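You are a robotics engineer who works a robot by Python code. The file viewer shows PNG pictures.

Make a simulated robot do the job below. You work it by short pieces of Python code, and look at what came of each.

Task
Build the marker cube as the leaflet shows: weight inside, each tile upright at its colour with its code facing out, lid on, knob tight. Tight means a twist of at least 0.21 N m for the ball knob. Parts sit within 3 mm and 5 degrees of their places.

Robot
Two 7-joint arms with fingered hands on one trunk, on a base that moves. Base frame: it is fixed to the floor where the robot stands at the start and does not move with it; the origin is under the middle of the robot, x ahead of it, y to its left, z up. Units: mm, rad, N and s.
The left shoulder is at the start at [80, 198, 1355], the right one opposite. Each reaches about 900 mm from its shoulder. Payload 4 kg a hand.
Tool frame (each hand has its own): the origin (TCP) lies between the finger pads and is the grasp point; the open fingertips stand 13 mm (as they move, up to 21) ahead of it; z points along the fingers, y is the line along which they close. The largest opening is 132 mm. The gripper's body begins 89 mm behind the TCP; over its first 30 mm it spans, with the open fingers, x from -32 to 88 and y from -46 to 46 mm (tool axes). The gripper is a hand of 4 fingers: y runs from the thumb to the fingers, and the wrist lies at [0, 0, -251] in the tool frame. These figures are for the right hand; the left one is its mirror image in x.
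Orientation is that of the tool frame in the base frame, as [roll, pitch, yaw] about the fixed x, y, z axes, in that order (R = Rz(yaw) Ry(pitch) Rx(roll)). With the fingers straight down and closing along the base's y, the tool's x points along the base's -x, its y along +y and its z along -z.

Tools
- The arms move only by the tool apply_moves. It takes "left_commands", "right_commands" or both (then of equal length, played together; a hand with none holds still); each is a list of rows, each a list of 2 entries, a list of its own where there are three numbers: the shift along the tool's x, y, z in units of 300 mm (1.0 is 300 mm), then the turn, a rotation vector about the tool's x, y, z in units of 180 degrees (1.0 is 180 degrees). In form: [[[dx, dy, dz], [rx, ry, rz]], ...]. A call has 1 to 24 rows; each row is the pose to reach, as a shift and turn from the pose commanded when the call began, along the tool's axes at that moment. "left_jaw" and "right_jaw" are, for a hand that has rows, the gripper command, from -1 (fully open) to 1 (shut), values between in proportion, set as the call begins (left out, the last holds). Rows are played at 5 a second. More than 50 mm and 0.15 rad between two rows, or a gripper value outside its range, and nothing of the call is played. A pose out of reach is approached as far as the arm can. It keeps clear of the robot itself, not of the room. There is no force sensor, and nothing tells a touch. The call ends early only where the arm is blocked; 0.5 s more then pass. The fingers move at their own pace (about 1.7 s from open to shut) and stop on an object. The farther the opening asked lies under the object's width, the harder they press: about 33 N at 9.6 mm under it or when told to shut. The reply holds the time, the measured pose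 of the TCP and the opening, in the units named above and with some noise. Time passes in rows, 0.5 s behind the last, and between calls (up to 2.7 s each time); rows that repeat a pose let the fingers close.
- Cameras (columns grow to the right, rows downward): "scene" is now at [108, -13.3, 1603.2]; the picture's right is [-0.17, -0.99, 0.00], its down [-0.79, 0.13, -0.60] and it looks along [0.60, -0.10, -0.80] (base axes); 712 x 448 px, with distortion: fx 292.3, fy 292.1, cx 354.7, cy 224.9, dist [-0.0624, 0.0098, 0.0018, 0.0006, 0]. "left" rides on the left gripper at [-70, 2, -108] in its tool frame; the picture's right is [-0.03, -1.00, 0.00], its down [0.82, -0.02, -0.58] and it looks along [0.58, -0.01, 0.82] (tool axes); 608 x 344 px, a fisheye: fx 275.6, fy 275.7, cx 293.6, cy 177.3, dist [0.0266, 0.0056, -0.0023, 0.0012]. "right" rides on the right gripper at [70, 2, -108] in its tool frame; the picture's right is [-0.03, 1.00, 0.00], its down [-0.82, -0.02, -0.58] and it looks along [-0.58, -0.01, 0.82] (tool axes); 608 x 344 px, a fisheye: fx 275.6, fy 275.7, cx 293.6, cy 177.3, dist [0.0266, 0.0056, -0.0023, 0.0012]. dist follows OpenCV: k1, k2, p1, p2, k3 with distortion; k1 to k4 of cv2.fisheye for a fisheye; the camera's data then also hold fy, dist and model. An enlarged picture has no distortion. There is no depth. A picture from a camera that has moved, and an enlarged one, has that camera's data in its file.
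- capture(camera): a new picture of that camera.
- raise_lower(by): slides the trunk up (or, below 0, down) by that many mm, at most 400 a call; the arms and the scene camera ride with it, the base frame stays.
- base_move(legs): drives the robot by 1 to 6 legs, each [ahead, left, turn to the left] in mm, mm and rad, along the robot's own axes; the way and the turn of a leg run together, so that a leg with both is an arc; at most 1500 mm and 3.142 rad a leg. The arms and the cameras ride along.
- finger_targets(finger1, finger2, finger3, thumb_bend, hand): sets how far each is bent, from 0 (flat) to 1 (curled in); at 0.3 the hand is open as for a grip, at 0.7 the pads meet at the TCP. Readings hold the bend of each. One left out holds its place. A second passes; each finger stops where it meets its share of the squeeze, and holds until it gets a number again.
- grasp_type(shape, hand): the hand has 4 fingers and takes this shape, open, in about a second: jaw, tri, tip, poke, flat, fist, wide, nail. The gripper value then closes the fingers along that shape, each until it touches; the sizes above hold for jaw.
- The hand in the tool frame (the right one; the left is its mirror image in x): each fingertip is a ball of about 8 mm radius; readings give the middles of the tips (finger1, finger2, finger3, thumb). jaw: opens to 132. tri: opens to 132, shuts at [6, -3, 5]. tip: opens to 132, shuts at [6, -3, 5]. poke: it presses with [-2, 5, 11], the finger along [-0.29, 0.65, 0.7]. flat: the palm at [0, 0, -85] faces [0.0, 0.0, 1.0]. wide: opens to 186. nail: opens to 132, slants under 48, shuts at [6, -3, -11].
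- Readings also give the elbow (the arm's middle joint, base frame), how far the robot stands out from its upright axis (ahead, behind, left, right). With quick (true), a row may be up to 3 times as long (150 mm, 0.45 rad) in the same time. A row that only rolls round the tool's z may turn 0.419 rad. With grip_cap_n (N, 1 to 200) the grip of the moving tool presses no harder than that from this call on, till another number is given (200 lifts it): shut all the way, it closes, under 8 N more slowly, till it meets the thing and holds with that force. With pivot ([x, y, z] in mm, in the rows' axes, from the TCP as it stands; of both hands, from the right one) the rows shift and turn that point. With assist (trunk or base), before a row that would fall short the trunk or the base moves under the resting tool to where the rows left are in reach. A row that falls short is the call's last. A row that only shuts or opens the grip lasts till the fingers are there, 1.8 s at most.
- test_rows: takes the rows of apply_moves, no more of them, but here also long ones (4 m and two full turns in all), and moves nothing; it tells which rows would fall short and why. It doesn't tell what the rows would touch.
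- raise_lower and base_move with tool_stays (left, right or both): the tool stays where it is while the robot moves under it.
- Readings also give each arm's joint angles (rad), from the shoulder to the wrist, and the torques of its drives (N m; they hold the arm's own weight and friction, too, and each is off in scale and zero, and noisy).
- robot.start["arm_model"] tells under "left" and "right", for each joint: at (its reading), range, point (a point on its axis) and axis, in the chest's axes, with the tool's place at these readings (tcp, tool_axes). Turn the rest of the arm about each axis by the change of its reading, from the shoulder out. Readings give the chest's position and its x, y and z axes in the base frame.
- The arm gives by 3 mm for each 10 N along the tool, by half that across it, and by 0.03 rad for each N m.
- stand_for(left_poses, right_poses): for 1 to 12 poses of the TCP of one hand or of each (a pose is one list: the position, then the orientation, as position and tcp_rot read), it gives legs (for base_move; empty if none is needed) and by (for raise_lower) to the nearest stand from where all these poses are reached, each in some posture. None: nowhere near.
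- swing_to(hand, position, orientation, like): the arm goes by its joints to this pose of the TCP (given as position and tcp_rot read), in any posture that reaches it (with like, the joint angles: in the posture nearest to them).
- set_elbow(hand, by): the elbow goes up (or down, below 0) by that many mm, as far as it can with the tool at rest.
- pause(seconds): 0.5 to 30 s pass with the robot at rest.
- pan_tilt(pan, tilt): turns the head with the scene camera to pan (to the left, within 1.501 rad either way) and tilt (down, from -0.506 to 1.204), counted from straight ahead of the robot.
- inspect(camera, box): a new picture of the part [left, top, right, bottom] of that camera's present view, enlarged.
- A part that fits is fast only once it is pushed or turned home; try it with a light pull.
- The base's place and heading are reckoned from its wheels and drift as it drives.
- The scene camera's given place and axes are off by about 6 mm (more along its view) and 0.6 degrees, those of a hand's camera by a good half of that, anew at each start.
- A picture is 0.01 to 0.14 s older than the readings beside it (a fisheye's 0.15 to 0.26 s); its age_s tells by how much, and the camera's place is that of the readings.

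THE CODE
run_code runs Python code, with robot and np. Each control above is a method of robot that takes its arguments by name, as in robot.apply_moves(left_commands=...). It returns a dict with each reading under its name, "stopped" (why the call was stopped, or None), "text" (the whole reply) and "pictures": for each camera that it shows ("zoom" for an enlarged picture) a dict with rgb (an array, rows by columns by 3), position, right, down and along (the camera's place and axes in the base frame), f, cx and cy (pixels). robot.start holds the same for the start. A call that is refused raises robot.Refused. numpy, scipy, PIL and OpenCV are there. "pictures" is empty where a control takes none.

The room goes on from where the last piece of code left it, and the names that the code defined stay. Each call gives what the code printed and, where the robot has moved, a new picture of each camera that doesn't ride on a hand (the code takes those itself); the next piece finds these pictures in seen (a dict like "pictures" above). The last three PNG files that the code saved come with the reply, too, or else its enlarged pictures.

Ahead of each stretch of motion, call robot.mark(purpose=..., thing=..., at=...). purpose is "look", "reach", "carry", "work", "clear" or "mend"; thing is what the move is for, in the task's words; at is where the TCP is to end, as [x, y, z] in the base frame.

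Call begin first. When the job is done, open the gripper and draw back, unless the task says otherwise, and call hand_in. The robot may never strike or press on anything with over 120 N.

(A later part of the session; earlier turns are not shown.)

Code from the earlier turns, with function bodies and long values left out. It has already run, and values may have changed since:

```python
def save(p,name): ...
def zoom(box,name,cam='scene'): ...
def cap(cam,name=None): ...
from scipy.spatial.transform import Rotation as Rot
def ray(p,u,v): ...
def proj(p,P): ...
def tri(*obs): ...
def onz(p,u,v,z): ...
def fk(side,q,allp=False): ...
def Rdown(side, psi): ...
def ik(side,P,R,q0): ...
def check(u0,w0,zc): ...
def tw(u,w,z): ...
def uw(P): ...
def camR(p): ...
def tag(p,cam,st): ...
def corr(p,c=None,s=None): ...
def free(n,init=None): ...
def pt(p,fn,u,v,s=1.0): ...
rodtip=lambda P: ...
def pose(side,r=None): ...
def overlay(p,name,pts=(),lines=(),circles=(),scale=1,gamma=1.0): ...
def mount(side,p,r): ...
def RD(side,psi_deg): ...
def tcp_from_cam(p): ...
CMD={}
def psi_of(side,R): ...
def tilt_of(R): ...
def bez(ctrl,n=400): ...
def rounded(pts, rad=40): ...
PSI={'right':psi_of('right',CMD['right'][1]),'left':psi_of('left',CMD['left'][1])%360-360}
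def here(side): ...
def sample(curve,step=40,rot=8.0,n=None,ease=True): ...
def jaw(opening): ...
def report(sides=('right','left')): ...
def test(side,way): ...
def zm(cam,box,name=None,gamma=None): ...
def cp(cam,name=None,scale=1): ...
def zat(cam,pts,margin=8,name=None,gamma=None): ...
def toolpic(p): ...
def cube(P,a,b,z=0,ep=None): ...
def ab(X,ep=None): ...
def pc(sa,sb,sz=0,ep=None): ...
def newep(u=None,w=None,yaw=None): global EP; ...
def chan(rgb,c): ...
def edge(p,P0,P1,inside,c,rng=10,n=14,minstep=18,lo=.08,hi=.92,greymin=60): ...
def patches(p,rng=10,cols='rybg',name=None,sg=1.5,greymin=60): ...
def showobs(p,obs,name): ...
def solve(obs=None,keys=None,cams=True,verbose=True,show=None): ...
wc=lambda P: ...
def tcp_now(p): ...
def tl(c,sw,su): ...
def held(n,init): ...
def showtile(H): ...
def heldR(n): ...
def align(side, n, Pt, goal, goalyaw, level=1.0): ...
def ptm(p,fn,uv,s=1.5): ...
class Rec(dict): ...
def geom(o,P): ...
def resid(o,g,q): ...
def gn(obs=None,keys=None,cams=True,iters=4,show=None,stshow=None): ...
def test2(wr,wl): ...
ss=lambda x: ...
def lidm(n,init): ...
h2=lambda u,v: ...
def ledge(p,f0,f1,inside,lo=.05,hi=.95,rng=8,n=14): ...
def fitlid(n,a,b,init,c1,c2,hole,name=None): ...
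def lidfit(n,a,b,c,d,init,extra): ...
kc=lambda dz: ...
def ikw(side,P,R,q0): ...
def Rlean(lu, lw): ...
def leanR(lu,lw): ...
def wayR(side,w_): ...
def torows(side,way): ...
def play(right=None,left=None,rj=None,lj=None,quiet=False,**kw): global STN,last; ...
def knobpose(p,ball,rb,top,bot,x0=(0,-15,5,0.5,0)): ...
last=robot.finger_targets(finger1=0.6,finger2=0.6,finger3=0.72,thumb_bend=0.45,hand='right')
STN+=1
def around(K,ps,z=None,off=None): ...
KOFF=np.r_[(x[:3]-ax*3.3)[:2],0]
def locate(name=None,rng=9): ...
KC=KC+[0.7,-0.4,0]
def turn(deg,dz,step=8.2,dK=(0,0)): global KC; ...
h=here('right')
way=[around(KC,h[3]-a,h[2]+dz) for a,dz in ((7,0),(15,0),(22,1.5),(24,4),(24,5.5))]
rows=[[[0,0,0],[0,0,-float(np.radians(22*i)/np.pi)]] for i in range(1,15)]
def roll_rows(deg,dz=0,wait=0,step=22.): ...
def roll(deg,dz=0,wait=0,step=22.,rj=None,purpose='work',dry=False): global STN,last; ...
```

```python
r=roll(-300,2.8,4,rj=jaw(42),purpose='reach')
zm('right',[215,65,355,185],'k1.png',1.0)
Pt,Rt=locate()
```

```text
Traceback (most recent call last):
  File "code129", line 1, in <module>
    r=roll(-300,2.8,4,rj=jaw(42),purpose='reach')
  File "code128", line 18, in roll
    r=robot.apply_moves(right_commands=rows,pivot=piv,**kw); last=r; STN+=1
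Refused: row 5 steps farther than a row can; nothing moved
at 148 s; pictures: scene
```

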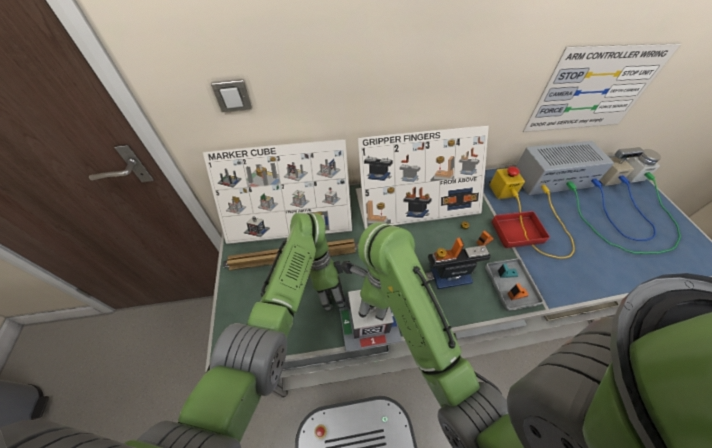

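```python
def roll(deg,dz=0,wait=0,step=8.3,rj=None,purpose='work',**kw):
    """deg>0: clockwise seen from above, about the knob"""
    global last,STN
    rows=roll_rows(deg,dz,wait,step); piv=[float(v) for v in KOFF]
    P0,R0_=CMD['right']; R1=R0_@Rot.from_rotvec([0,0,np.radians(deg)]).as_matrix()
    P1=P0+R0_@(KOFF+np.array([0,0,dz]))-R1@KOFF
    robot.mark(purpose=purpose,thing='ball knob',at=[float(v) for v in P1])
    if rj is not None: kw['right_jaw']=rj
    if step>8.5: kw['quick']=True
    r=robot.apply_moves(right_commands=rows,pivot=piv,**kw); last=r; STN+=1
    CMD['right']=(P1,R1); PSI['right']=PSI['right']-deg
    if r['stopped']: print(r['text'])
    print('t',r['t'],'rows',len(rows),'stopped',r['stopped']); report(['right']); print(r['right_fingertips'])
    return r
print(len(roll_rows(-300,2.8,5,16.8)))
r=roll(-300,2.8,5,step=16.8,rj=jaw(42),purpose='reach')
zm('right',[215,65,355,185],'k1.png',1.0)
Pt,Rt=locate()
```

```text
24
t 153.5 rows 24 stopped None
right at [ 551.44 -364.04  936.3 ] psi 176.1 tilt [0.01 0.15] cmd [ 551.93 -364.77  933.5   176.  ] open 42.3 q [-0.389, -0.915, 1.492, 1.283, 2.262, 2.361, -1.991] tq [0.39, 3.66, 10.37, 7.88, -0.03, -0.06, 0.09]
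[[18.0, 29.1, 5.2], [-18.0, 28.9, 4.7], [-17.7, -29.8, 4.6], [18.2, -28.6, 4.7]]
edges [30, 22, 25, 24] rms 0.14 st [  0.35  -0.28  -0.97  -0.29   0.19 -12.01] foot [ -0.32  -0.67 105.93] psi 175.5
at 153 s; pictures: scene, k1.png
```

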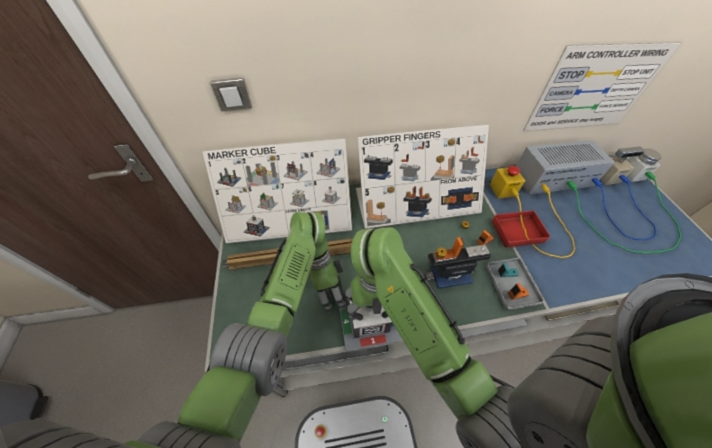

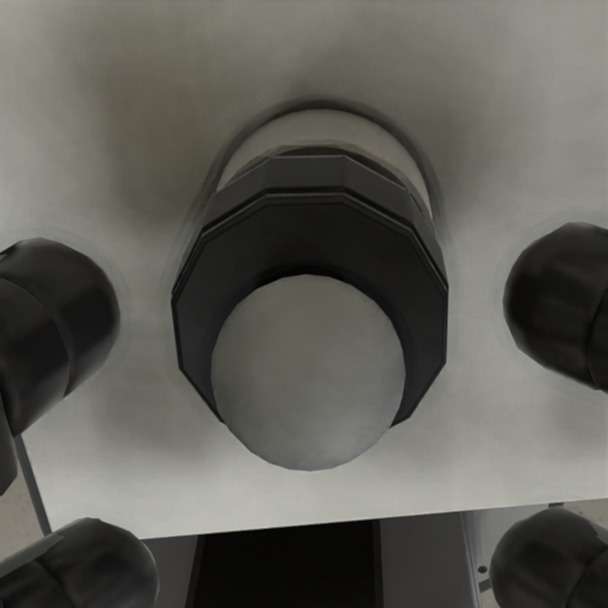

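```python
def stroke(deg,dz,hold=0,dz0=0,rj=None,step=8.2):
    h=here('right'); n=max(2,int(np.ceil(deg/step+.9))); v=np.ones(n); v[-1]=.4
    if n>3: v[0]=.7
    f=np.cumsum(v)/v.sum()
    way=[around(KC,h[3],h[2]-dz0)]*hold+[around(KC,h[3]-deg*t,h[2]-dz0-dz*t) for t in f]
    assert len(way)<=24,len(way)
    robot.mark(purpose='work',thing='ball knob',at=[float(v) for v in tw(*way[-1][:3])])
    play(right=way,rj=rj); print(last['right_fingertips'])
stroke(120,0.5,hold=7,dz0=1.0,rj=1.0)
zm('right',[215,65,355,185],'k2.png',1.0)
Pt,Rt=locate()
```

```text
t 158.4 rows 23 stopped: None
right at [ 579.82 -349.65  932.7 ] psi 55.8 tilt [-0.15  0.24] cmd [ 580.34 -352.03  932.     56.  ] open 16.6 q [-0.394, -0.553, 1.094, 1.45, 2.047, 2.641, -0.101] tq [0.13, 5.15, 9.02, 7.51, -0.04, 0.32, 0.15]
[[17.7, 20.1, 3.8], [-17.9, 5.9, 3.6], [-18.3, -2.9, 3.4], [17.7, -18.1, 4.1]]
edges [16, 30, 30, 9] rms 0.07 st [ 0.33  1.6  -1.41 -0.01 -0.04 18.96] foot [  0.9   -0.72 103.97] psi 56.9
at 158 s; pictures: scene, k2.png
```

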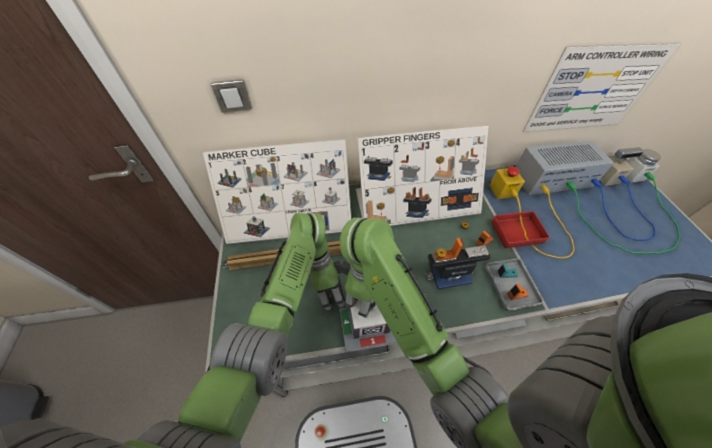

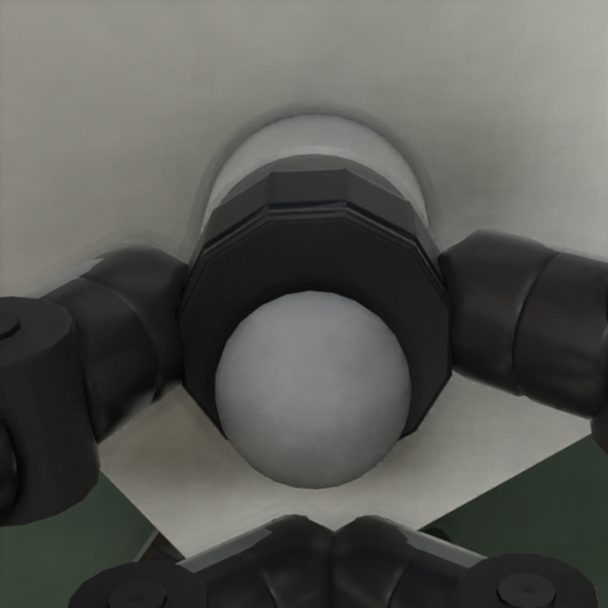

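```python
stroke(90,0.4)
zm('right',[215,65,355,185],'k3.png',1.0)
Pt,Rt=locate()
```

```text
t 161.1 rows 12 stopped: None
right at [ 584.29 -375.61  933.9 ] psi -34.0 tilt [-0.01  0.19] cmd [ 584.38 -377.13  931.6   -34.  ] open 16.6 q [-0.318, -0.442, 0.866, 1.63, 1.871, 2.84, 1.213] tq [0.11, 5.4, 9.97, 7.98, -0.19, 0.14, 0.08]
[[17.7, 20.1, 3.8], [-17.9, 5.9, 3.6], [-18.3, -2.9, 3.4], [20.0, -17.9, 4.2]]
edges [9, 15, 30, 30] rms 0.15 st [-0.04 -1.74  0.27  0.18 -0.31 10.48] foot [ -0.52  -0.38 104.17] psi -33.3
at 161 s; pictures: scene, k3.png
```

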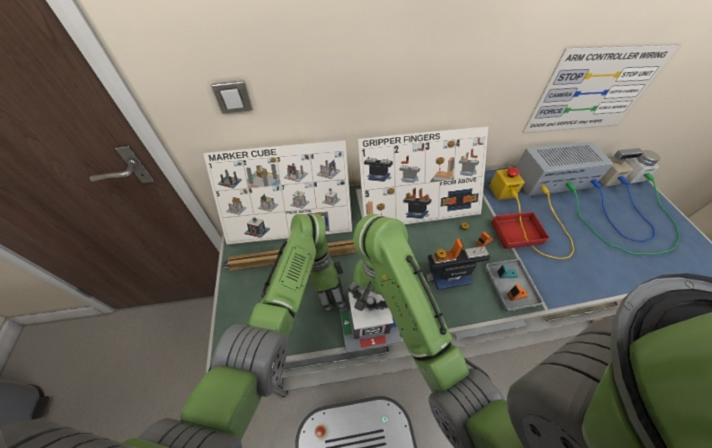

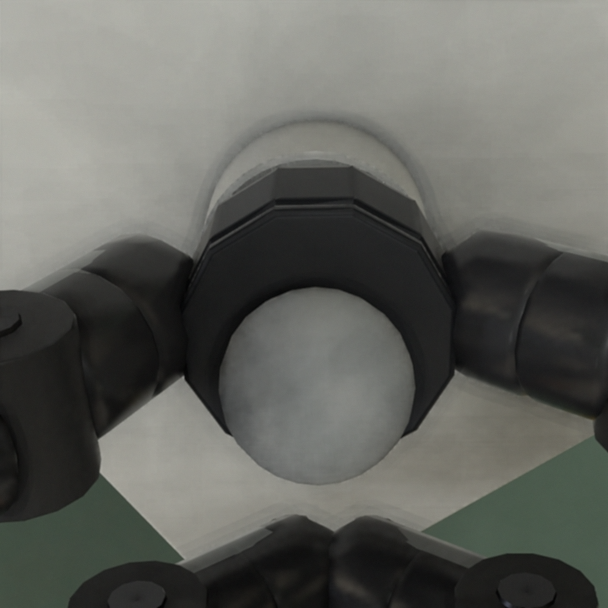

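```python
stroke(90,0.3)
zm('right',[215,65,355,185],'k4.png',1.0)
Pt,Rt=locate()
```

```text
t 164.1 rows 12 stopped: None
right at [ 559.25 -379.1   933.2 ] psi -124.1 tilt [0.29 0.36] cmd [ 559.29 -381.16  931.3  -124.  ] open 16.5 q [-0.332, -0.483, 0.784, 1.772, 1.831, 2.88, 2.759] tq [0.83, 3.61, 8.02, 7.18, -0.48, -0.14, 0.1]
[[17.7, 20.1, 3.8], [-17.9, 5.9, 3.6], [-18.3, -2.9, 3.4], [18.6, -18.0, 3.5]]
edges [30, 10, 15, 30] rms 0.12 st [ 0.89 -0.48 -0.15 -0.26 -0.31 -4.74] foot [  0.36   0.21 103.65] psi -124.2
at 164 s; pictures: scene, k4.png
```

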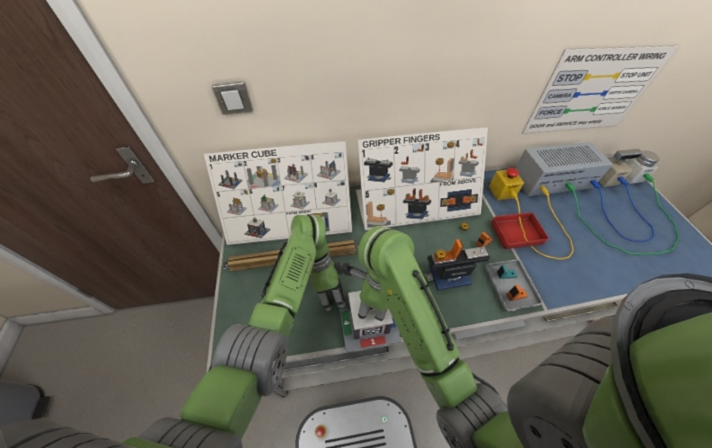

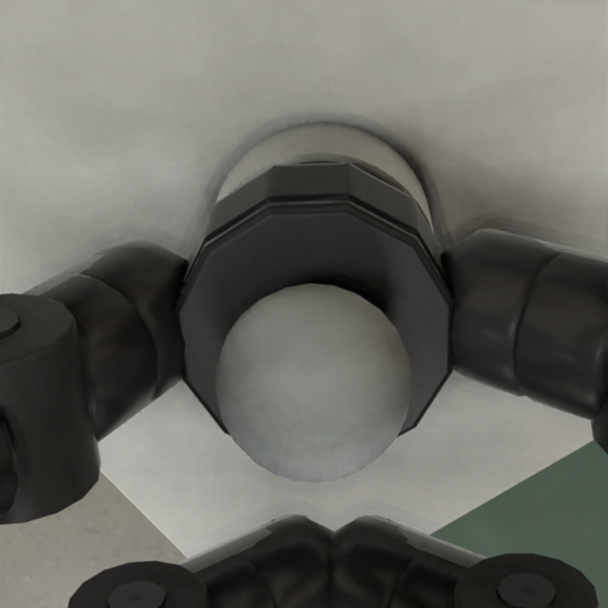

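```python
from PIL import Image
import cv2
def load(n): return np.array(Image.open(n).convert('RGB'))
ims=[load(f'k{i}.png') for i in range(5)]
print([i.shape for i in ims])
def gam(a,g): return (255*(a/255.)**g).astype(np.uint8)
A=np.vstack([cv2.resize(gam(ims[i][90:280,170:470],.6),None,fx=3,fy=3,interpolation=cv2.INTER_CUBIC) for i in (0,4)])
Image.fromarray(A).save('cmp.png')
for i in range(5):
    g=ims[i].astype(float).mean(2); c={0:308,1:308,2:312,3:316,4:312}[i]
    p=g[90:300,c-12:c+12].mean(1); d=np.gradient(cv2.GaussianBlur(p[:,None],(1,0+5),1.0)[:,0])
    pk=[(90+j,round(d[j],1)) for j in range(1,len(d)-1) if abs(d[j])>1.0 and abs(d[j])>=abs(d[j-1]) and abs(d[j])>abs(d[j+1])]
    print(i,pk)
# ball textures
B=[]
for i,(cx,cy) in enumerate([(308,365),(308,372),(313,390),(317,386),(313,383)]):
    g=ims[i].astype(np.float32).mean(2)[cy-100:cy+100,cx-100:cx+100]
    yy,xx=np.mgrid[-100:100,-100:100]; m=(xx**2+yy**2<90**2).astype(np.float32)
    lo=cv2.GaussianBlur(g*m,(0,0),14)/np.maximum(cv2.GaussianBlur(m,(0,0),14),1e-3)
    hp=cv2.GaussianBlur((g-lo)*m,(0,0),1.5)
    B.append(np.clip(128+hp*25,0,255).astype(np.uint8))
Image.fromarray(cv2.resize(np.hstack(B),None,fx=1.5,fy=1.5)).save('balls.png')
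```

```text
[(608, 608, 3), (608, 608, 3), (608, 608, 3), (608, 608, 3), (608, 608, 3)]
0 [(95, np.float64(-2.9)), (103, np.float64(-5.3)), (108, np.float64(4.2)), (135, np.float64(-4.5)), (142, np.float64(-11.5)), (145, np.float64(4.1)), (148, np.float64(-8.1)), (176, np.float64(-6.7)), (182, np.float64(9.3)), (186, np.float64(-7.1)), (189, np.float64(3.6)), (195, np.float64(4.6)), (198, np.float64(-2.0)), (251, np.float64(-1.7)), (256, np.float64(-2.3)), (266, np.float64(15.8)), (281, np.float64(1.4))]
1 [(95, np.float64(-2.9)), (99, np.float64(-5.2)), (110, np.float64(10.0)), (139, np.float64(-3.0)), (146, np.float64(-12.0)), (155, np.float64(12.2)), (158, np.float64(-7.2)), (186, np.float64(-7.2)), (192, np.float64(10.5)), (196, np.float64(-7.8)), (199, np.float64(1.7)), (202, np.float64(-3.4)), (205, np.float64(1.6)), (259, np.float64(-1.2)), (264, np.float64(-2.2)), (274, np.float64(20.5))]
2 [(100, np.float64(-1.9)), (105, np.float64(-3.3)), (111, np.float64(-2.3)), (115, np.float64(6.7)), (145, np.float64(3.9)), (154, np.float64(-16.1)), (170, np.float64(-9.0)), (201, np.float64(-5.8)), (207, np.float64(7.4)), (210, np.float64(-7.0)), (214, np.float64(6.5)), (218, np.float64(-6.0)), (223, np.float64(-1.4)), (281, np.float64(-1.5)), (291, np.float64(25.0)), (296, np.float64(2.4))]
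3 [(111, np.float64(-3.0)), (117, np.float64(-3.8)), (123, np.float64(4.3)), (150, np.float64(3.2)), (154, np.float64(-3.2)), (159, np.float64(-10.1)), (167, np.float64(-11.4)), (197, np.float64(-7.7)), (204, np.float64(10.7)), (207, np.float64(-9.7)), (211, np.float64(4.0)), (214, np.float64(-1.0)), (219, np.float64(-1.2)), (277, np.float64(-1.7)), (287, np.float64(17.6))]
4 [(113, np.float64(-3.2)), (121, np.float64(-5.8)), (126, np.float64(3.9)), (153, np.float64(-4.2)), (160, np.float64(-9.5)), (163, np.float64(4.7)), (165, np.float64(-7.0)), (194, np.float64(-7.0)), (200, np.float64(10.2)), (204, np.float64(-8.9)), (207, np.float64(3.4)), (213, np.float64(4.3)), (217, np.float64(-1.7)), (268, np.float64(-1.6)), (274, np.float64(-2.3)), (279, np.float64(-2.1)), (284, np.float64(19.5)), (292, np.float64(2.9)), (297, np.float64(1.0))]
at 164 s; pictures: cmp.png, balls.png
```

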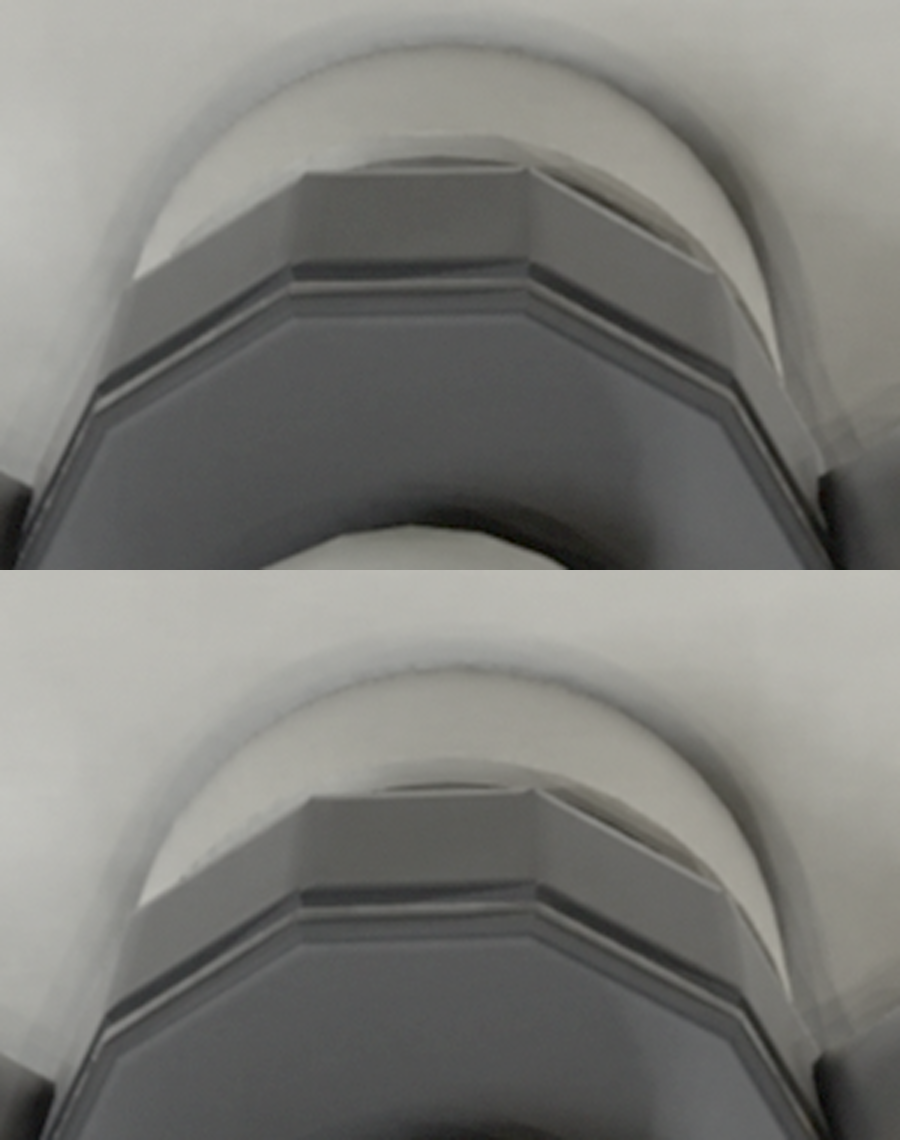

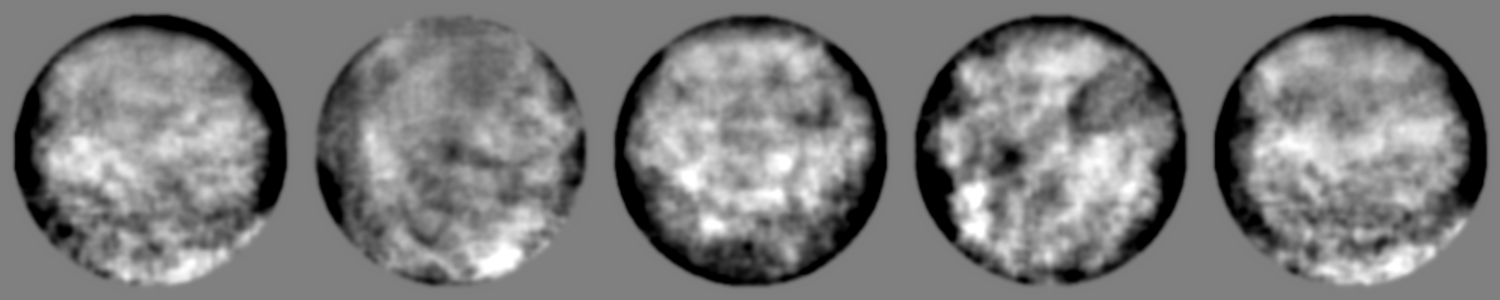

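```python
from scipy.ndimage import map_coordinates, gaussian_filter1d
import PIL.ImageDraw as ID
def outline(im,cx,cy):
    g=cv2.GaussianBlur(im.astype(np.float32).mean(2),(0,0),.8)
    an=np.radians(np.arange(-215,35.1,.5)); rs=np.arange(88,108,.1)
    out=[]
    for a_ in an:
        p=map_coordinates(g,[cy+rs*np.sin(a_),cx+rs*np.cos(a_)],order=3)
        d=-np.gradient(p); j=np.argmax(d); lo,hi=max(0,j-15),min(len(d),j+16); w_=np.clip(d[lo:hi],0,None)**2
        out.append((rs[lo:hi]*w_).sum()/w_.sum())
    out=np.array(out); M=np.c_[np.ones_like(an),np.cos(an),np.sin(an),np.cos(2*an),np.sin(2*an),np.cos(3*an),np.sin(3*an)]
    c=np.linalg.lstsq(M,out,rcond=None)[0]
    return np.degrees(an),gaussian_filter1d(out-M@c,2),c
O=[outline(ims[i],*c) for i,c in enumerate([(308,364),(308,372),(313,389),(317,385),(313,382)])]
img=Image.new('RGB',(1020,760),'white'); d=ID.Draw(img)
for i,(an,r_,c) in enumerate(O):
    d.line([(10+2*j,80+150*i-70*v) for j,v in enumerate(r_)],fill='black'); d.text((5,20+150*i),f'k{i}',fill='red')
img.save('outl.png')
print(np.round(np.corrcoef([o[1] for o in O]),2))
Image.fromarray(np.hstack([cv2.resize(gam(ims[i][cy-110:cy+110,cx-110:cx+110],.7),None,fx=2,fy=2,interpolation=cv2.INTER_CUBIC) for i,(cx,cy) in [(0,(308,364)),(1,(308,372)),(4,(313,382))]])).save('b3.png')
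```

```text
[[1.   0.74 0.56 0.72 0.47]
 [0.74 1.   0.62 0.89 0.35]
 [0.56 0.62 1.   0.82 0.43]
 [0.72 0.89 0.82 1.   0.41]
 [0.47 0.35 0.43 0.41 1.  ]]
at 164 s; pictures: outl.png, b3.png
```

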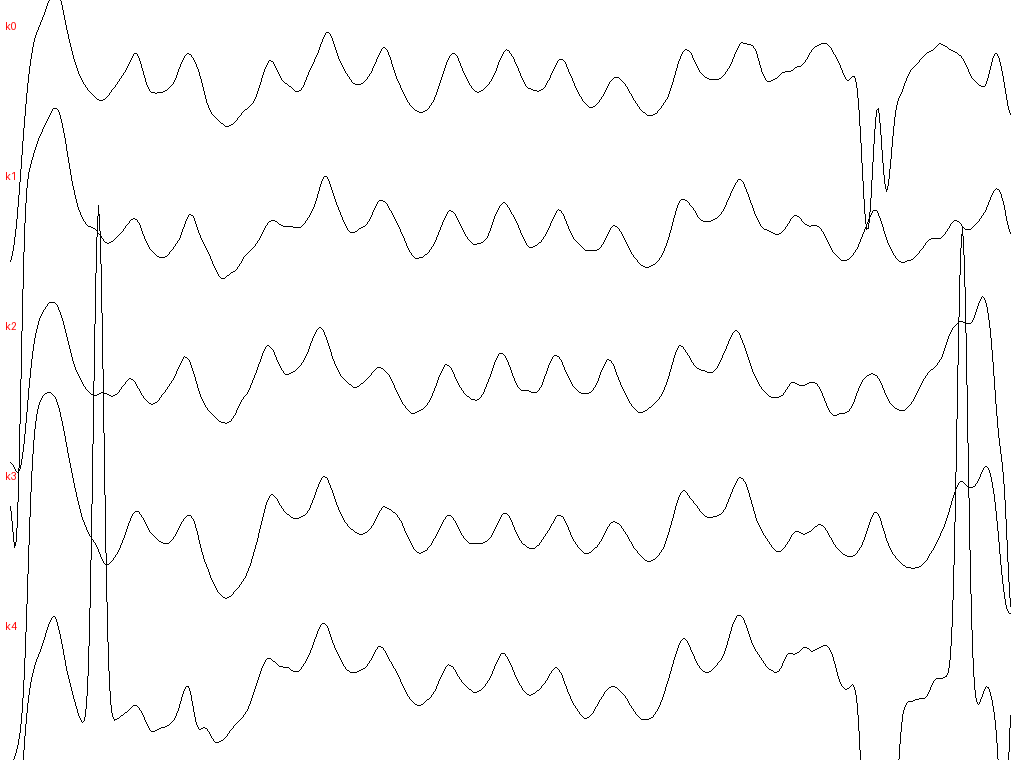

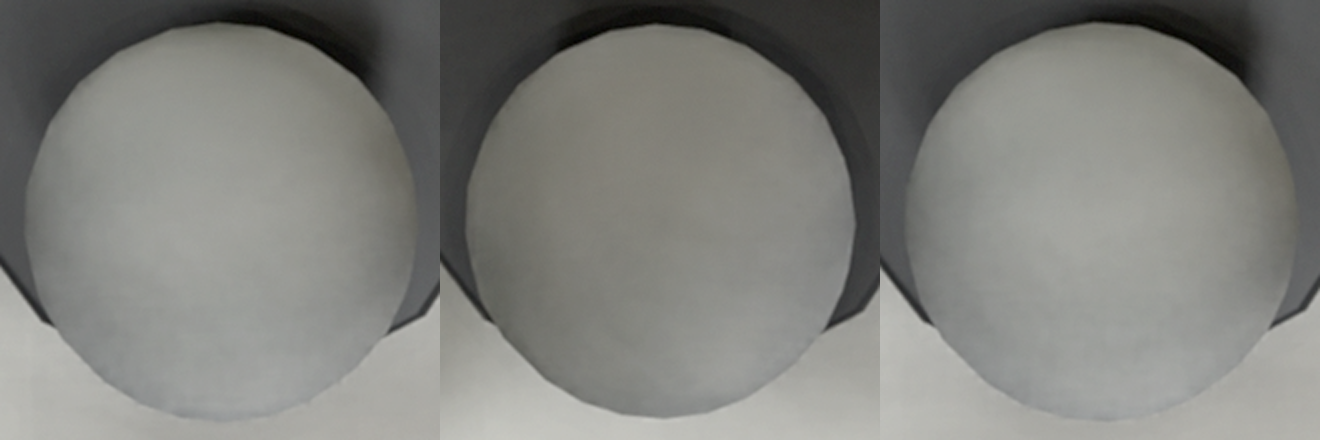

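```python
stroke(9,0.0)
a5=zm('right',[215,65,355,185],'k5.png',1.0)
print(last["right joints allow a turn about the tool's z of"])
Pt,Rt=locate()
```

```text
t 165.0 rows 2 stopped: None
right at [ 557.22 -377.22  932.1 ] psi -133.2 tilt [0.23 0.02] cmd [ 557.14 -379.34  931.3  -133.  ] open 16.5 q [-0.344, -0.494, 0.796, 1.766, 1.824, 2.882, 2.929] tq [0.91, 2.76, 7.41, 7.25, -0.46, -0.12, 0.14]
[[17.7, 20.1, 3.8], [-17.9, 5.9, 3.6], [-18.3, -2.9, 3.4], [18.6, -18.0, 3.5]]
[0.0, -6.283]
edges [30, 14, 13, 29] rms 0.12 st [ 1.06 -0.93 -1.84 -0.22 -0.26 -4.11] foot [  0.2   -0.03 103.62] psi -133.3
at 165 s; pictures: scene, k5.png
```

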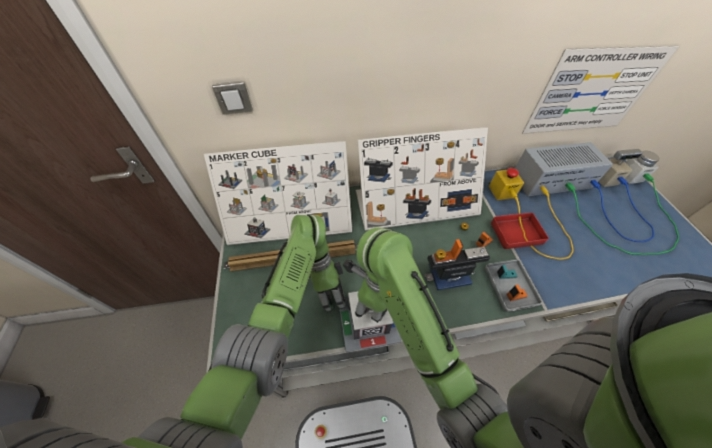

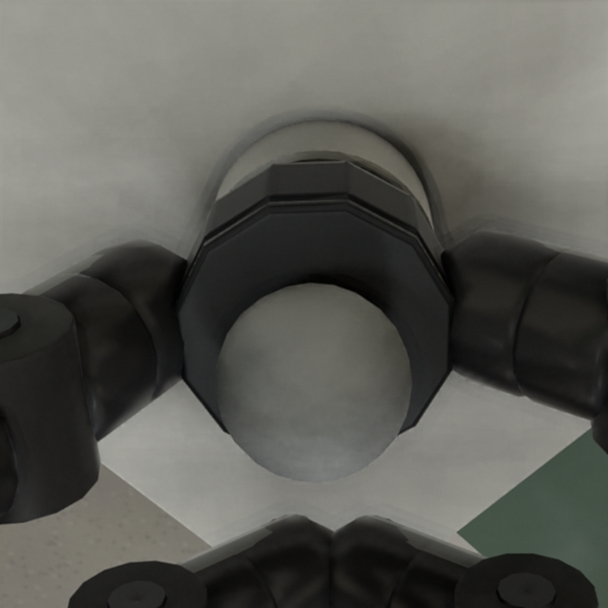

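```python
robot.mark(purpose='reach',thing='ball knob',at=[float(v) for v in CMD['right'][0]])
play(right=[here('right')]*3,rj=jaw(42)); print(last['right_fingertips'])
a6=zm('right',[215,65,355,185],'k6.png',1.0)
Pt,Rt=locate()
```

```text
t 166.7 rows 3 stopped: None
right at [ 556.15 -377.62  932.6 ] psi -132.9 tilt [ 0.11 -0.1 ] cmd [ 557.14 -379.34  931.3  -133.  ] open 42.0 q [-0.344, -0.494, 0.796, 1.766, 1.824, 2.88, 2.923] tq [0.25, 4.48, 8.51, 7.76, -0.1, 0.02, 0.09]
[[18.3, 29.7, 5.1], [-18.2, 28.6, 5.6], [-17.7, -28.7, 4.6], [19.2, -28.5, 5.3]]
edges [30, 18, 14, 30] rms 0.12 st [-0.63 -0.53 -1.46 -0.18  0.06 -5.86] foot [ -0.31  -0.85 103.32] psi -133.1
at 167 s; pictures: scene, k6.png
```

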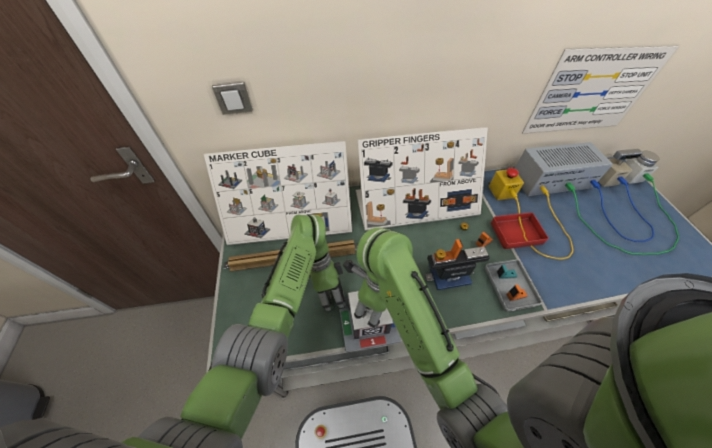

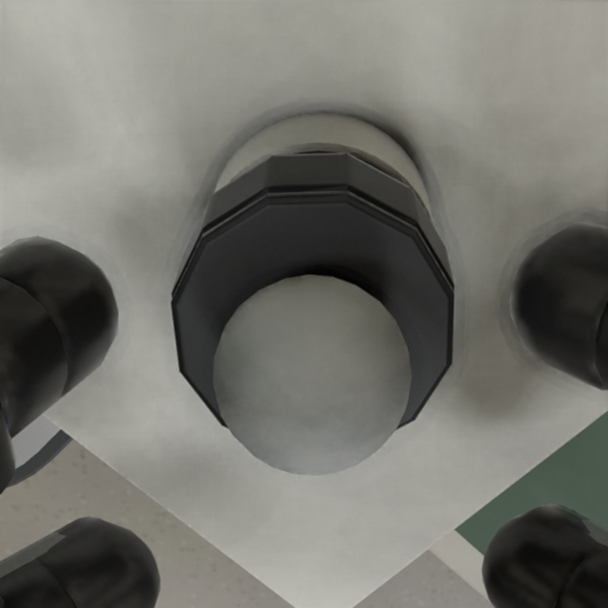

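```python
print(len(roll_rows(-330,0,0,15.)))
r=roll(-330,0,0,step=15.,purpose='reach')
a7=zm('right',[215,65,355,185],'k7.png',1.0)
Pt,Rt=locate()
```

```text
23
t 171.7 rows 23 stopped None
right at [ 551.31 -369.54  931.4 ] psi -163.0 tilt [-0.11  0.18] cmd [ 552.46 -371.29  931.3   197.  ] open 42.0 q [-0.372, -0.935, 1.499, 1.257, 2.306, 2.299, -2.328] tq [-0.42, 3.45, 10.24, 7.91, -0.14, -0.04, 0.11]
[[17.7, 29.1, 4.4], [-18.2, 28.6, 5.6], [-17.7, -28.7, 4.6], [19.2, -28.5, 5.3]]
edges [30, 17, 23, 24] rms 0.13 st [ -0.1   -2.1   -1.18  -0.28  -0.18 -37.38] foot [ -0.83  -2.68 102.57] psi -165.1
at 172 s; pictures: scene, k7.png
```

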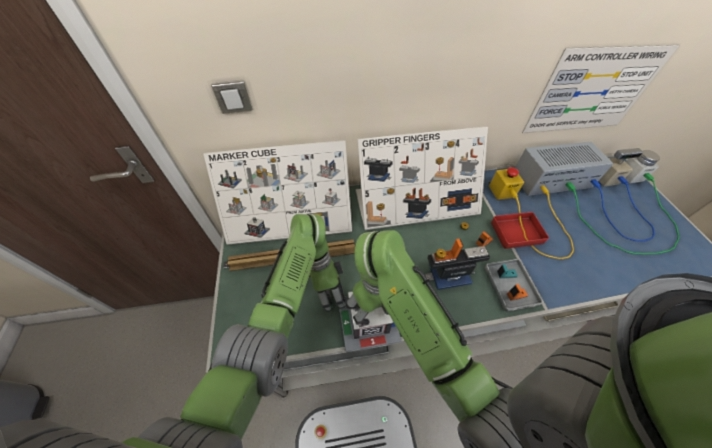

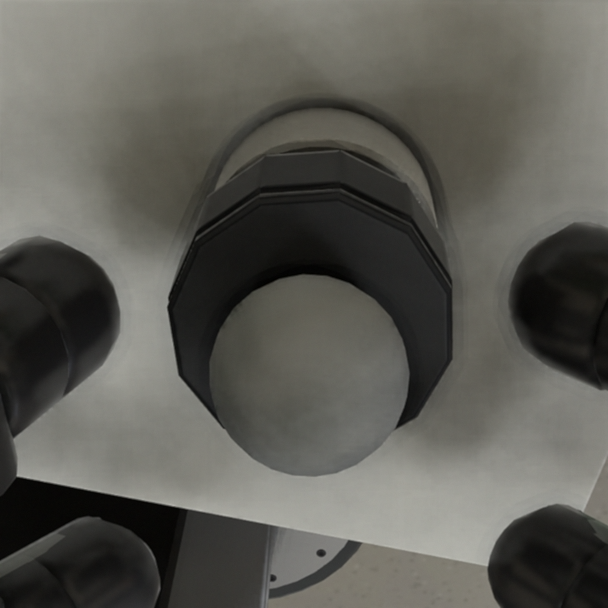

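```python
stroke(105,0.2,hold=6,dz0=-0.7,rj=1.0)
a8=zm('right',[215,65,355,185],'k8.png',1.0)
Pt,Rt=locate()
```

```text
t 176.6 rows 20 stopped: None
right at [ 569.03 -346.64  931.8 ] psi 92.0 tilt [-0.16  0.34] cmd [ 569.77 -348.63  931.8    92.  ] open 17.2 q [-0.417, -0.602, 1.117, 1.456, 2.093, 2.59, -0.667] tq [1.06, 5.91, 10.86, 8.72, -0.54, -0.16, 0.14]
[[17.5, 18.6, 3.9], [-17.9, 4.0, 3.9], [-18.2, -5.9, 2.8], [18.5, -19.0, 4.0]]
edges [22, 30, 4, 24] rms 0.19 st [ 2.04  1.2  -2.32 -0.5  -0.1  23.54] foot [  1.61   1.12 102.4 ] psi 93.5
at 177 s; pictures: scene, k8.png
```

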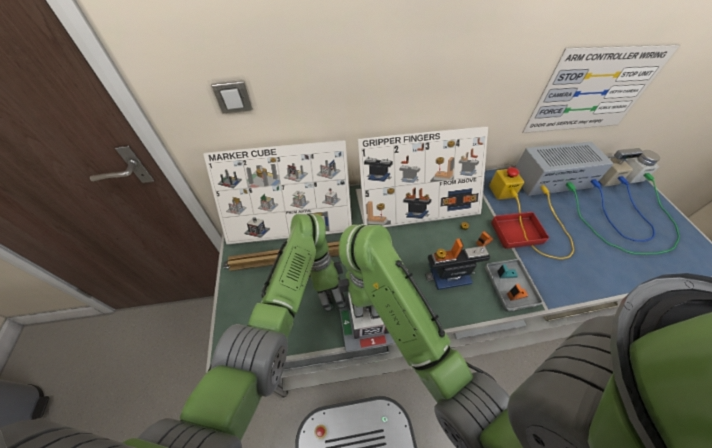

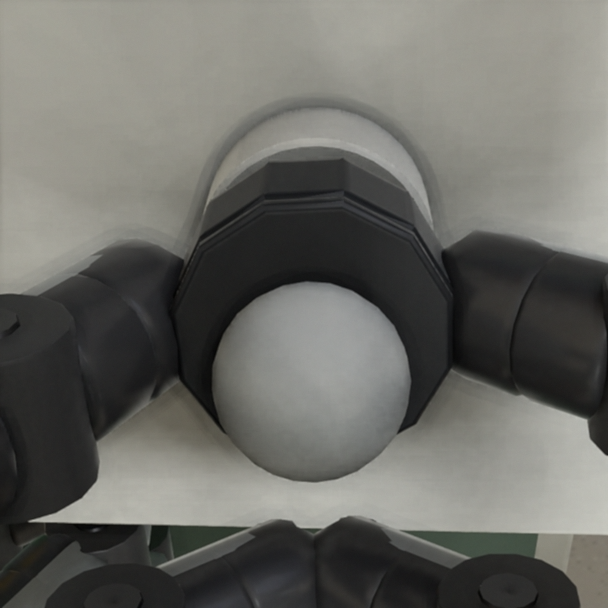

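```python
stroke(75,0.15)
a9=zm('right',[215,65,355,185],'k9.png',1.0)
Pt,Rt=locate()
```

```text
t 179.3 rows 11 stopped: None
right at [ 587.14 -360.9   931.5 ] psi 16.7 tilt [0.23 0.22] cmd [ 587.16 -361.9   931.65   17.  ] open 17.1 q [-0.36, -0.436, 0.881, 1.578, 1.981, 2.716, 0.482] tq [1.11, 6.15, 10.09, 8.45, -0.5, -0.07, 0.08]
[[17.5, 20.2, 4.0], [-17.9, 4.0, 3.9], [-18.2, -5.9, 2.8], [18.4, -18.1, 4.5]]
edges [8, 25, 30, 20] rms 0.17 st [ 0.24 -0.25 -0.7  -0.14  0.3   3.59] foot [  0.68   0.16 102.59] psi 17.0
at 179 s; pictures: scene, k9.png
```

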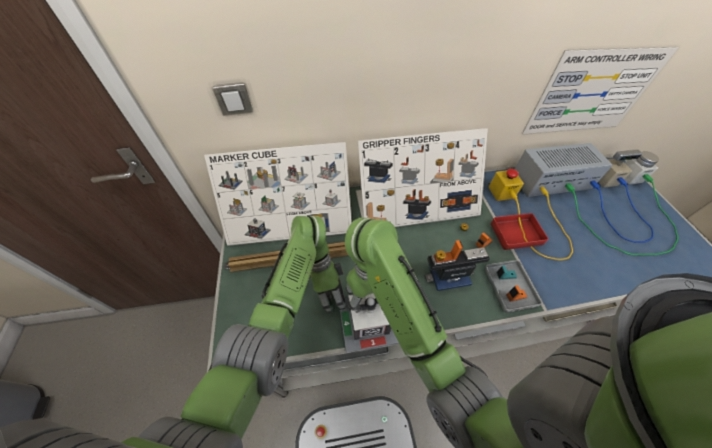

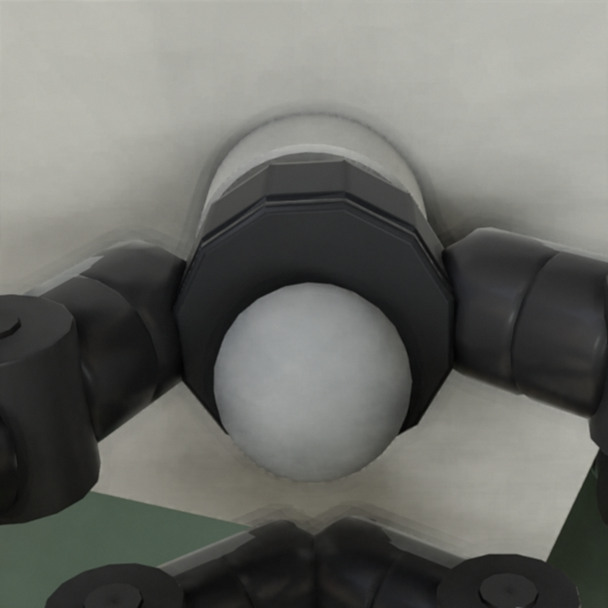

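```python
stroke(75,0.15)
a10=zm('right',[215,65,355,185],'k10.png',1.0)
Pt,Rt=locate()
```

```text
t 181.9 rows 11 stopped: None
right at [ 578.49 -382.2   931.9 ] psi -58.0 tilt [-0.04 -0.22] cmd [ 578.84 -382.14  931.5   -58.  ] open 16.7 q [-0.311, -0.387, 0.714, 1.738, 1.831, 2.873, 1.592] tq [0.44, 5.02, 9.68, 8.1, -0.21, 0.22, 0.07]
[[17.5, 20.2, 4.0], [-17.9, 4.0, 3.9], [-18.2, -5.9, 2.8], [18.4, -18.1, 4.5]]
edges [18, 9, 30, 30] rms 0.14 st [ 0.78  0.04 -1.79  0.01  0.08  2.05] foot [  0.42  -0.55 102.69] psi -57.9
at 182 s; pictures: scene, k10.png
```

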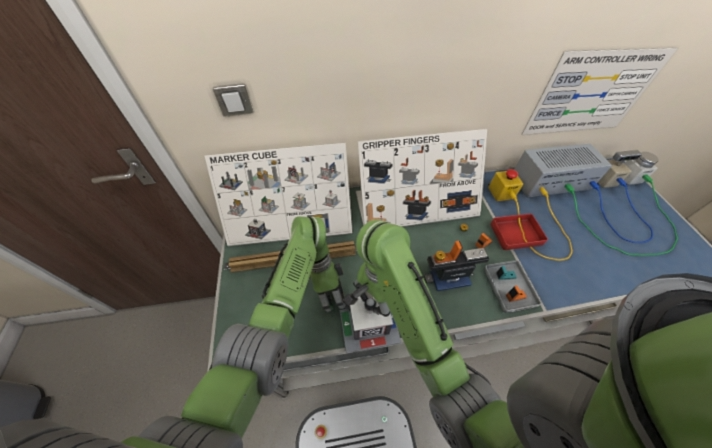

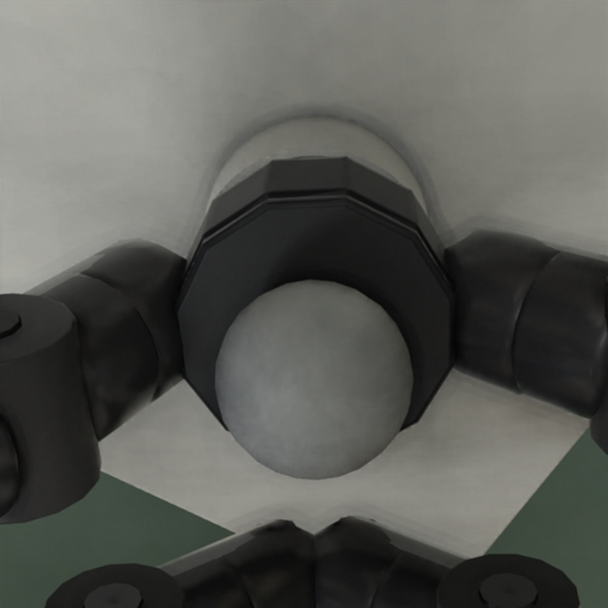

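```python
stroke(70,0.15)
a11=zm('right',[215,65,355,185],'k11.png',1.0)
Pt,Rt=locate()
```

```text
t 184.6 rows 10 stopped: None
right at [ 557.23 -379.21  932.5 ] psi -128.1 tilt [-0.22 -0.04] cmd [ 558.3  -380.4   931.35 -128.  ] open 16.4 q [-0.337, -0.457, 0.733, 1.784, 1.831, 2.876, 2.838] tq [0.79, 6.36, 10.1, 9.0, -0.28, -0.28, 0.12]
[[17.5, 20.2, 4.0], [-17.9, 4.0, 3.9], [-18.2, -5.9, 2.8], [18.4, -18.1, 4.5]]
edges [30, 12, 15, 30] rms 0.13 st [ 0.3  -0.48 -0.59  0.15  0.28 -5.36] foot [ -0.13  -0.57 102.64] psi -128.3
at 185 s; pictures: scene, k11.png
```

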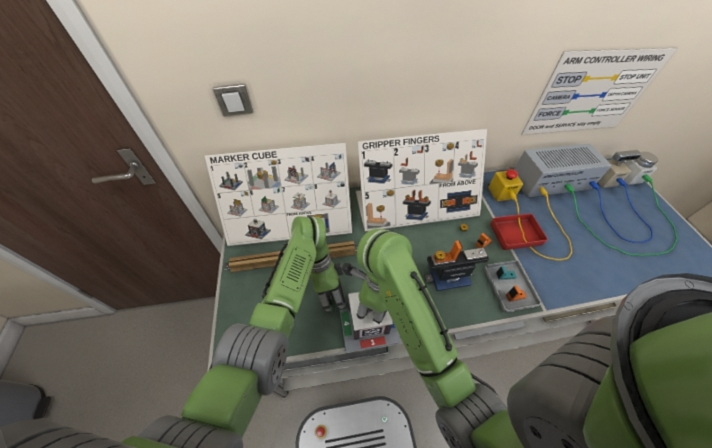

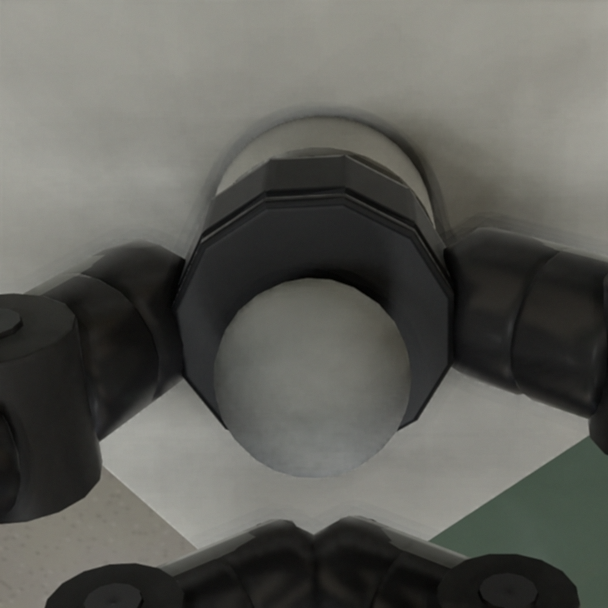

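```python
print(len(roll_rows(-330,0,3,16.5)))
r=roll(-330,0,3,step=16.5,rj=jaw(42),purpose='reach')
a12=zm('right',[215,65,355,185],'k12.png',1.0)
Pt,Rt=locate()
```

```text
24
t 190.9 rows 24 stopped None
right at [ 551.69 -372.38  933.2 ] psi -158.1 tilt [-0.24  0.13] cmd [ 552.94 -372.79  931.35  202.  ] open 43.2 q [-0.363, -0.909, 1.45, 1.274, 2.314, 2.286, -2.416] tq [-0.34, 2.75, 10.04, 8.26, -0.12, 0.01, 0.14]
[[18.5, 29.1, 4.8], [-18.2, 29.0, 4.4], [-17.5, -27.6, 4.5], [17.5, -29.3, 5.1]]
edges [30, 16, 24, 26] rms 0.11 st [  0.11  -0.34  -1.64  -0.09  -0.19 -13.92] foot [ -0.71  -0.77 104.18] psi -158.8
at 191 s; pictures: scene, k12.png
```

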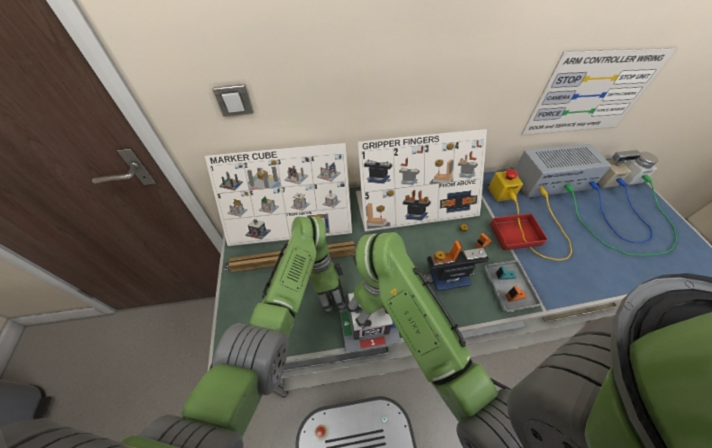

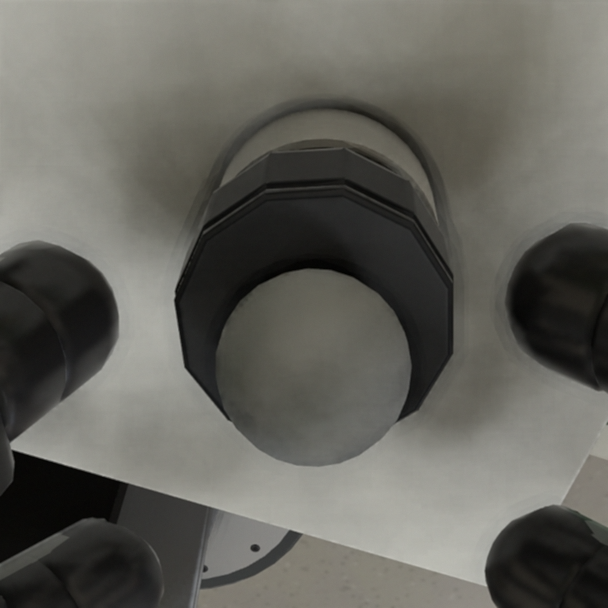

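```python
stroke(65,0.15,hold=4,dz0=1.0,rj=1.0)
a13=zm('right',[215,65,355,185],'k13.png',1.0)
Pt,Rt=locate()
```

```text
t 194.0 rows 13 stopped: None
right at [ 555.04 -354.37  931.5 ] psi 136.9 tilt [-0.11  0.22] cmd [ 557.07 -353.92  930.2   137.  ] open 16.5 q [-0.417, -0.738, 1.236, 1.395, 2.217, 2.424, -1.321] tq [-0.5, 3.58, 10.52, 8.61, 0.08, 0.35, 0.11]
[[17.3, 18.5, 3.9], [-17.4, 3.6, 4.6], [-17.6, -5.3, 3.7], [17.6, -19.0, 3.9]]
edges [30, 29, 9, 14] rms 0.12 st [ 0.5   0.75 -1.39 -0.13  0.01  1.71] foot [ -0.09  -0.78 101.44] psi 137.1
at 194 s; pictures: scene, k13.png
```

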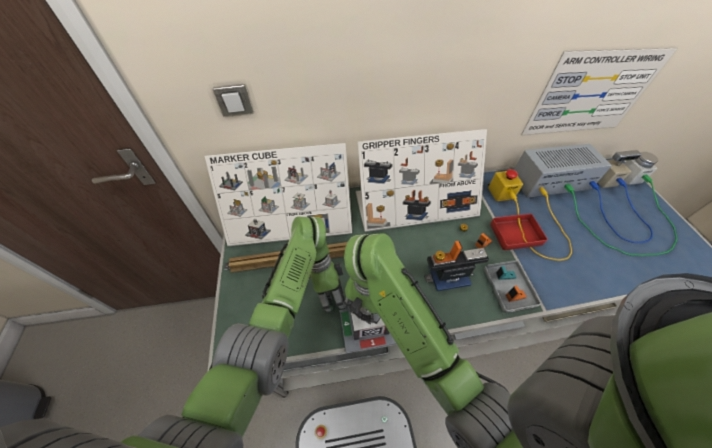

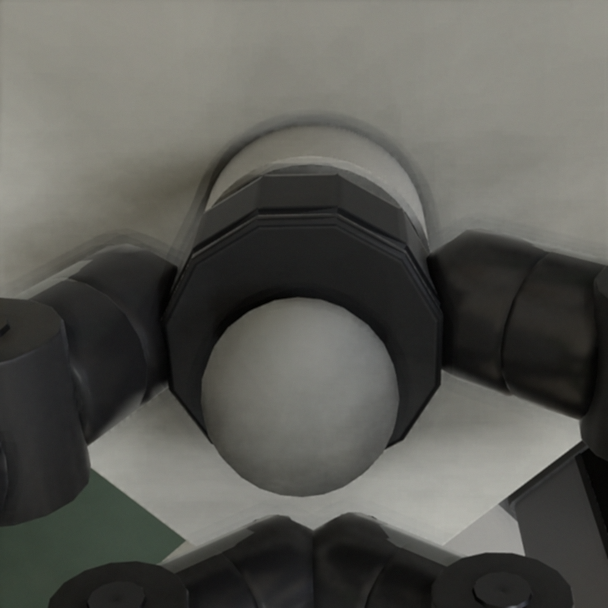

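```python
stroke(65,0.0)
a14=zm('right',[215,65,355,185],'k14.png',1.0)
Pt,Rt=locate()
```

```text
t 196.3 rows 9 stopped: None
right at [ 575.48 -348.1   931.5 ] psi 71.9 tilt [-0.14  0.23] cmd [ 575.92 -349.7   930.2    72.  ] open 16.8 q [-0.408, -0.536, 1.018, 1.485, 2.094, 2.583, -0.321] tq [0.97, 7.72, 12.14, 9.33, -0.5, -0.34, 0.11]
[[17.3, 18.5, 3.9], [-17.4, 3.6, 4.6], [-17.6, -5.3, 3.7], [19.0, -19.3, 3.4]]
edges [17, 30, 22, 11] rms 0.18 st [-0.34  0.68 -1.27 -0.6  -0.52 -3.39] foot [ -0.72   0.47 101.67] psi 71.8
at 196 s; pictures: scene, k14.png
```

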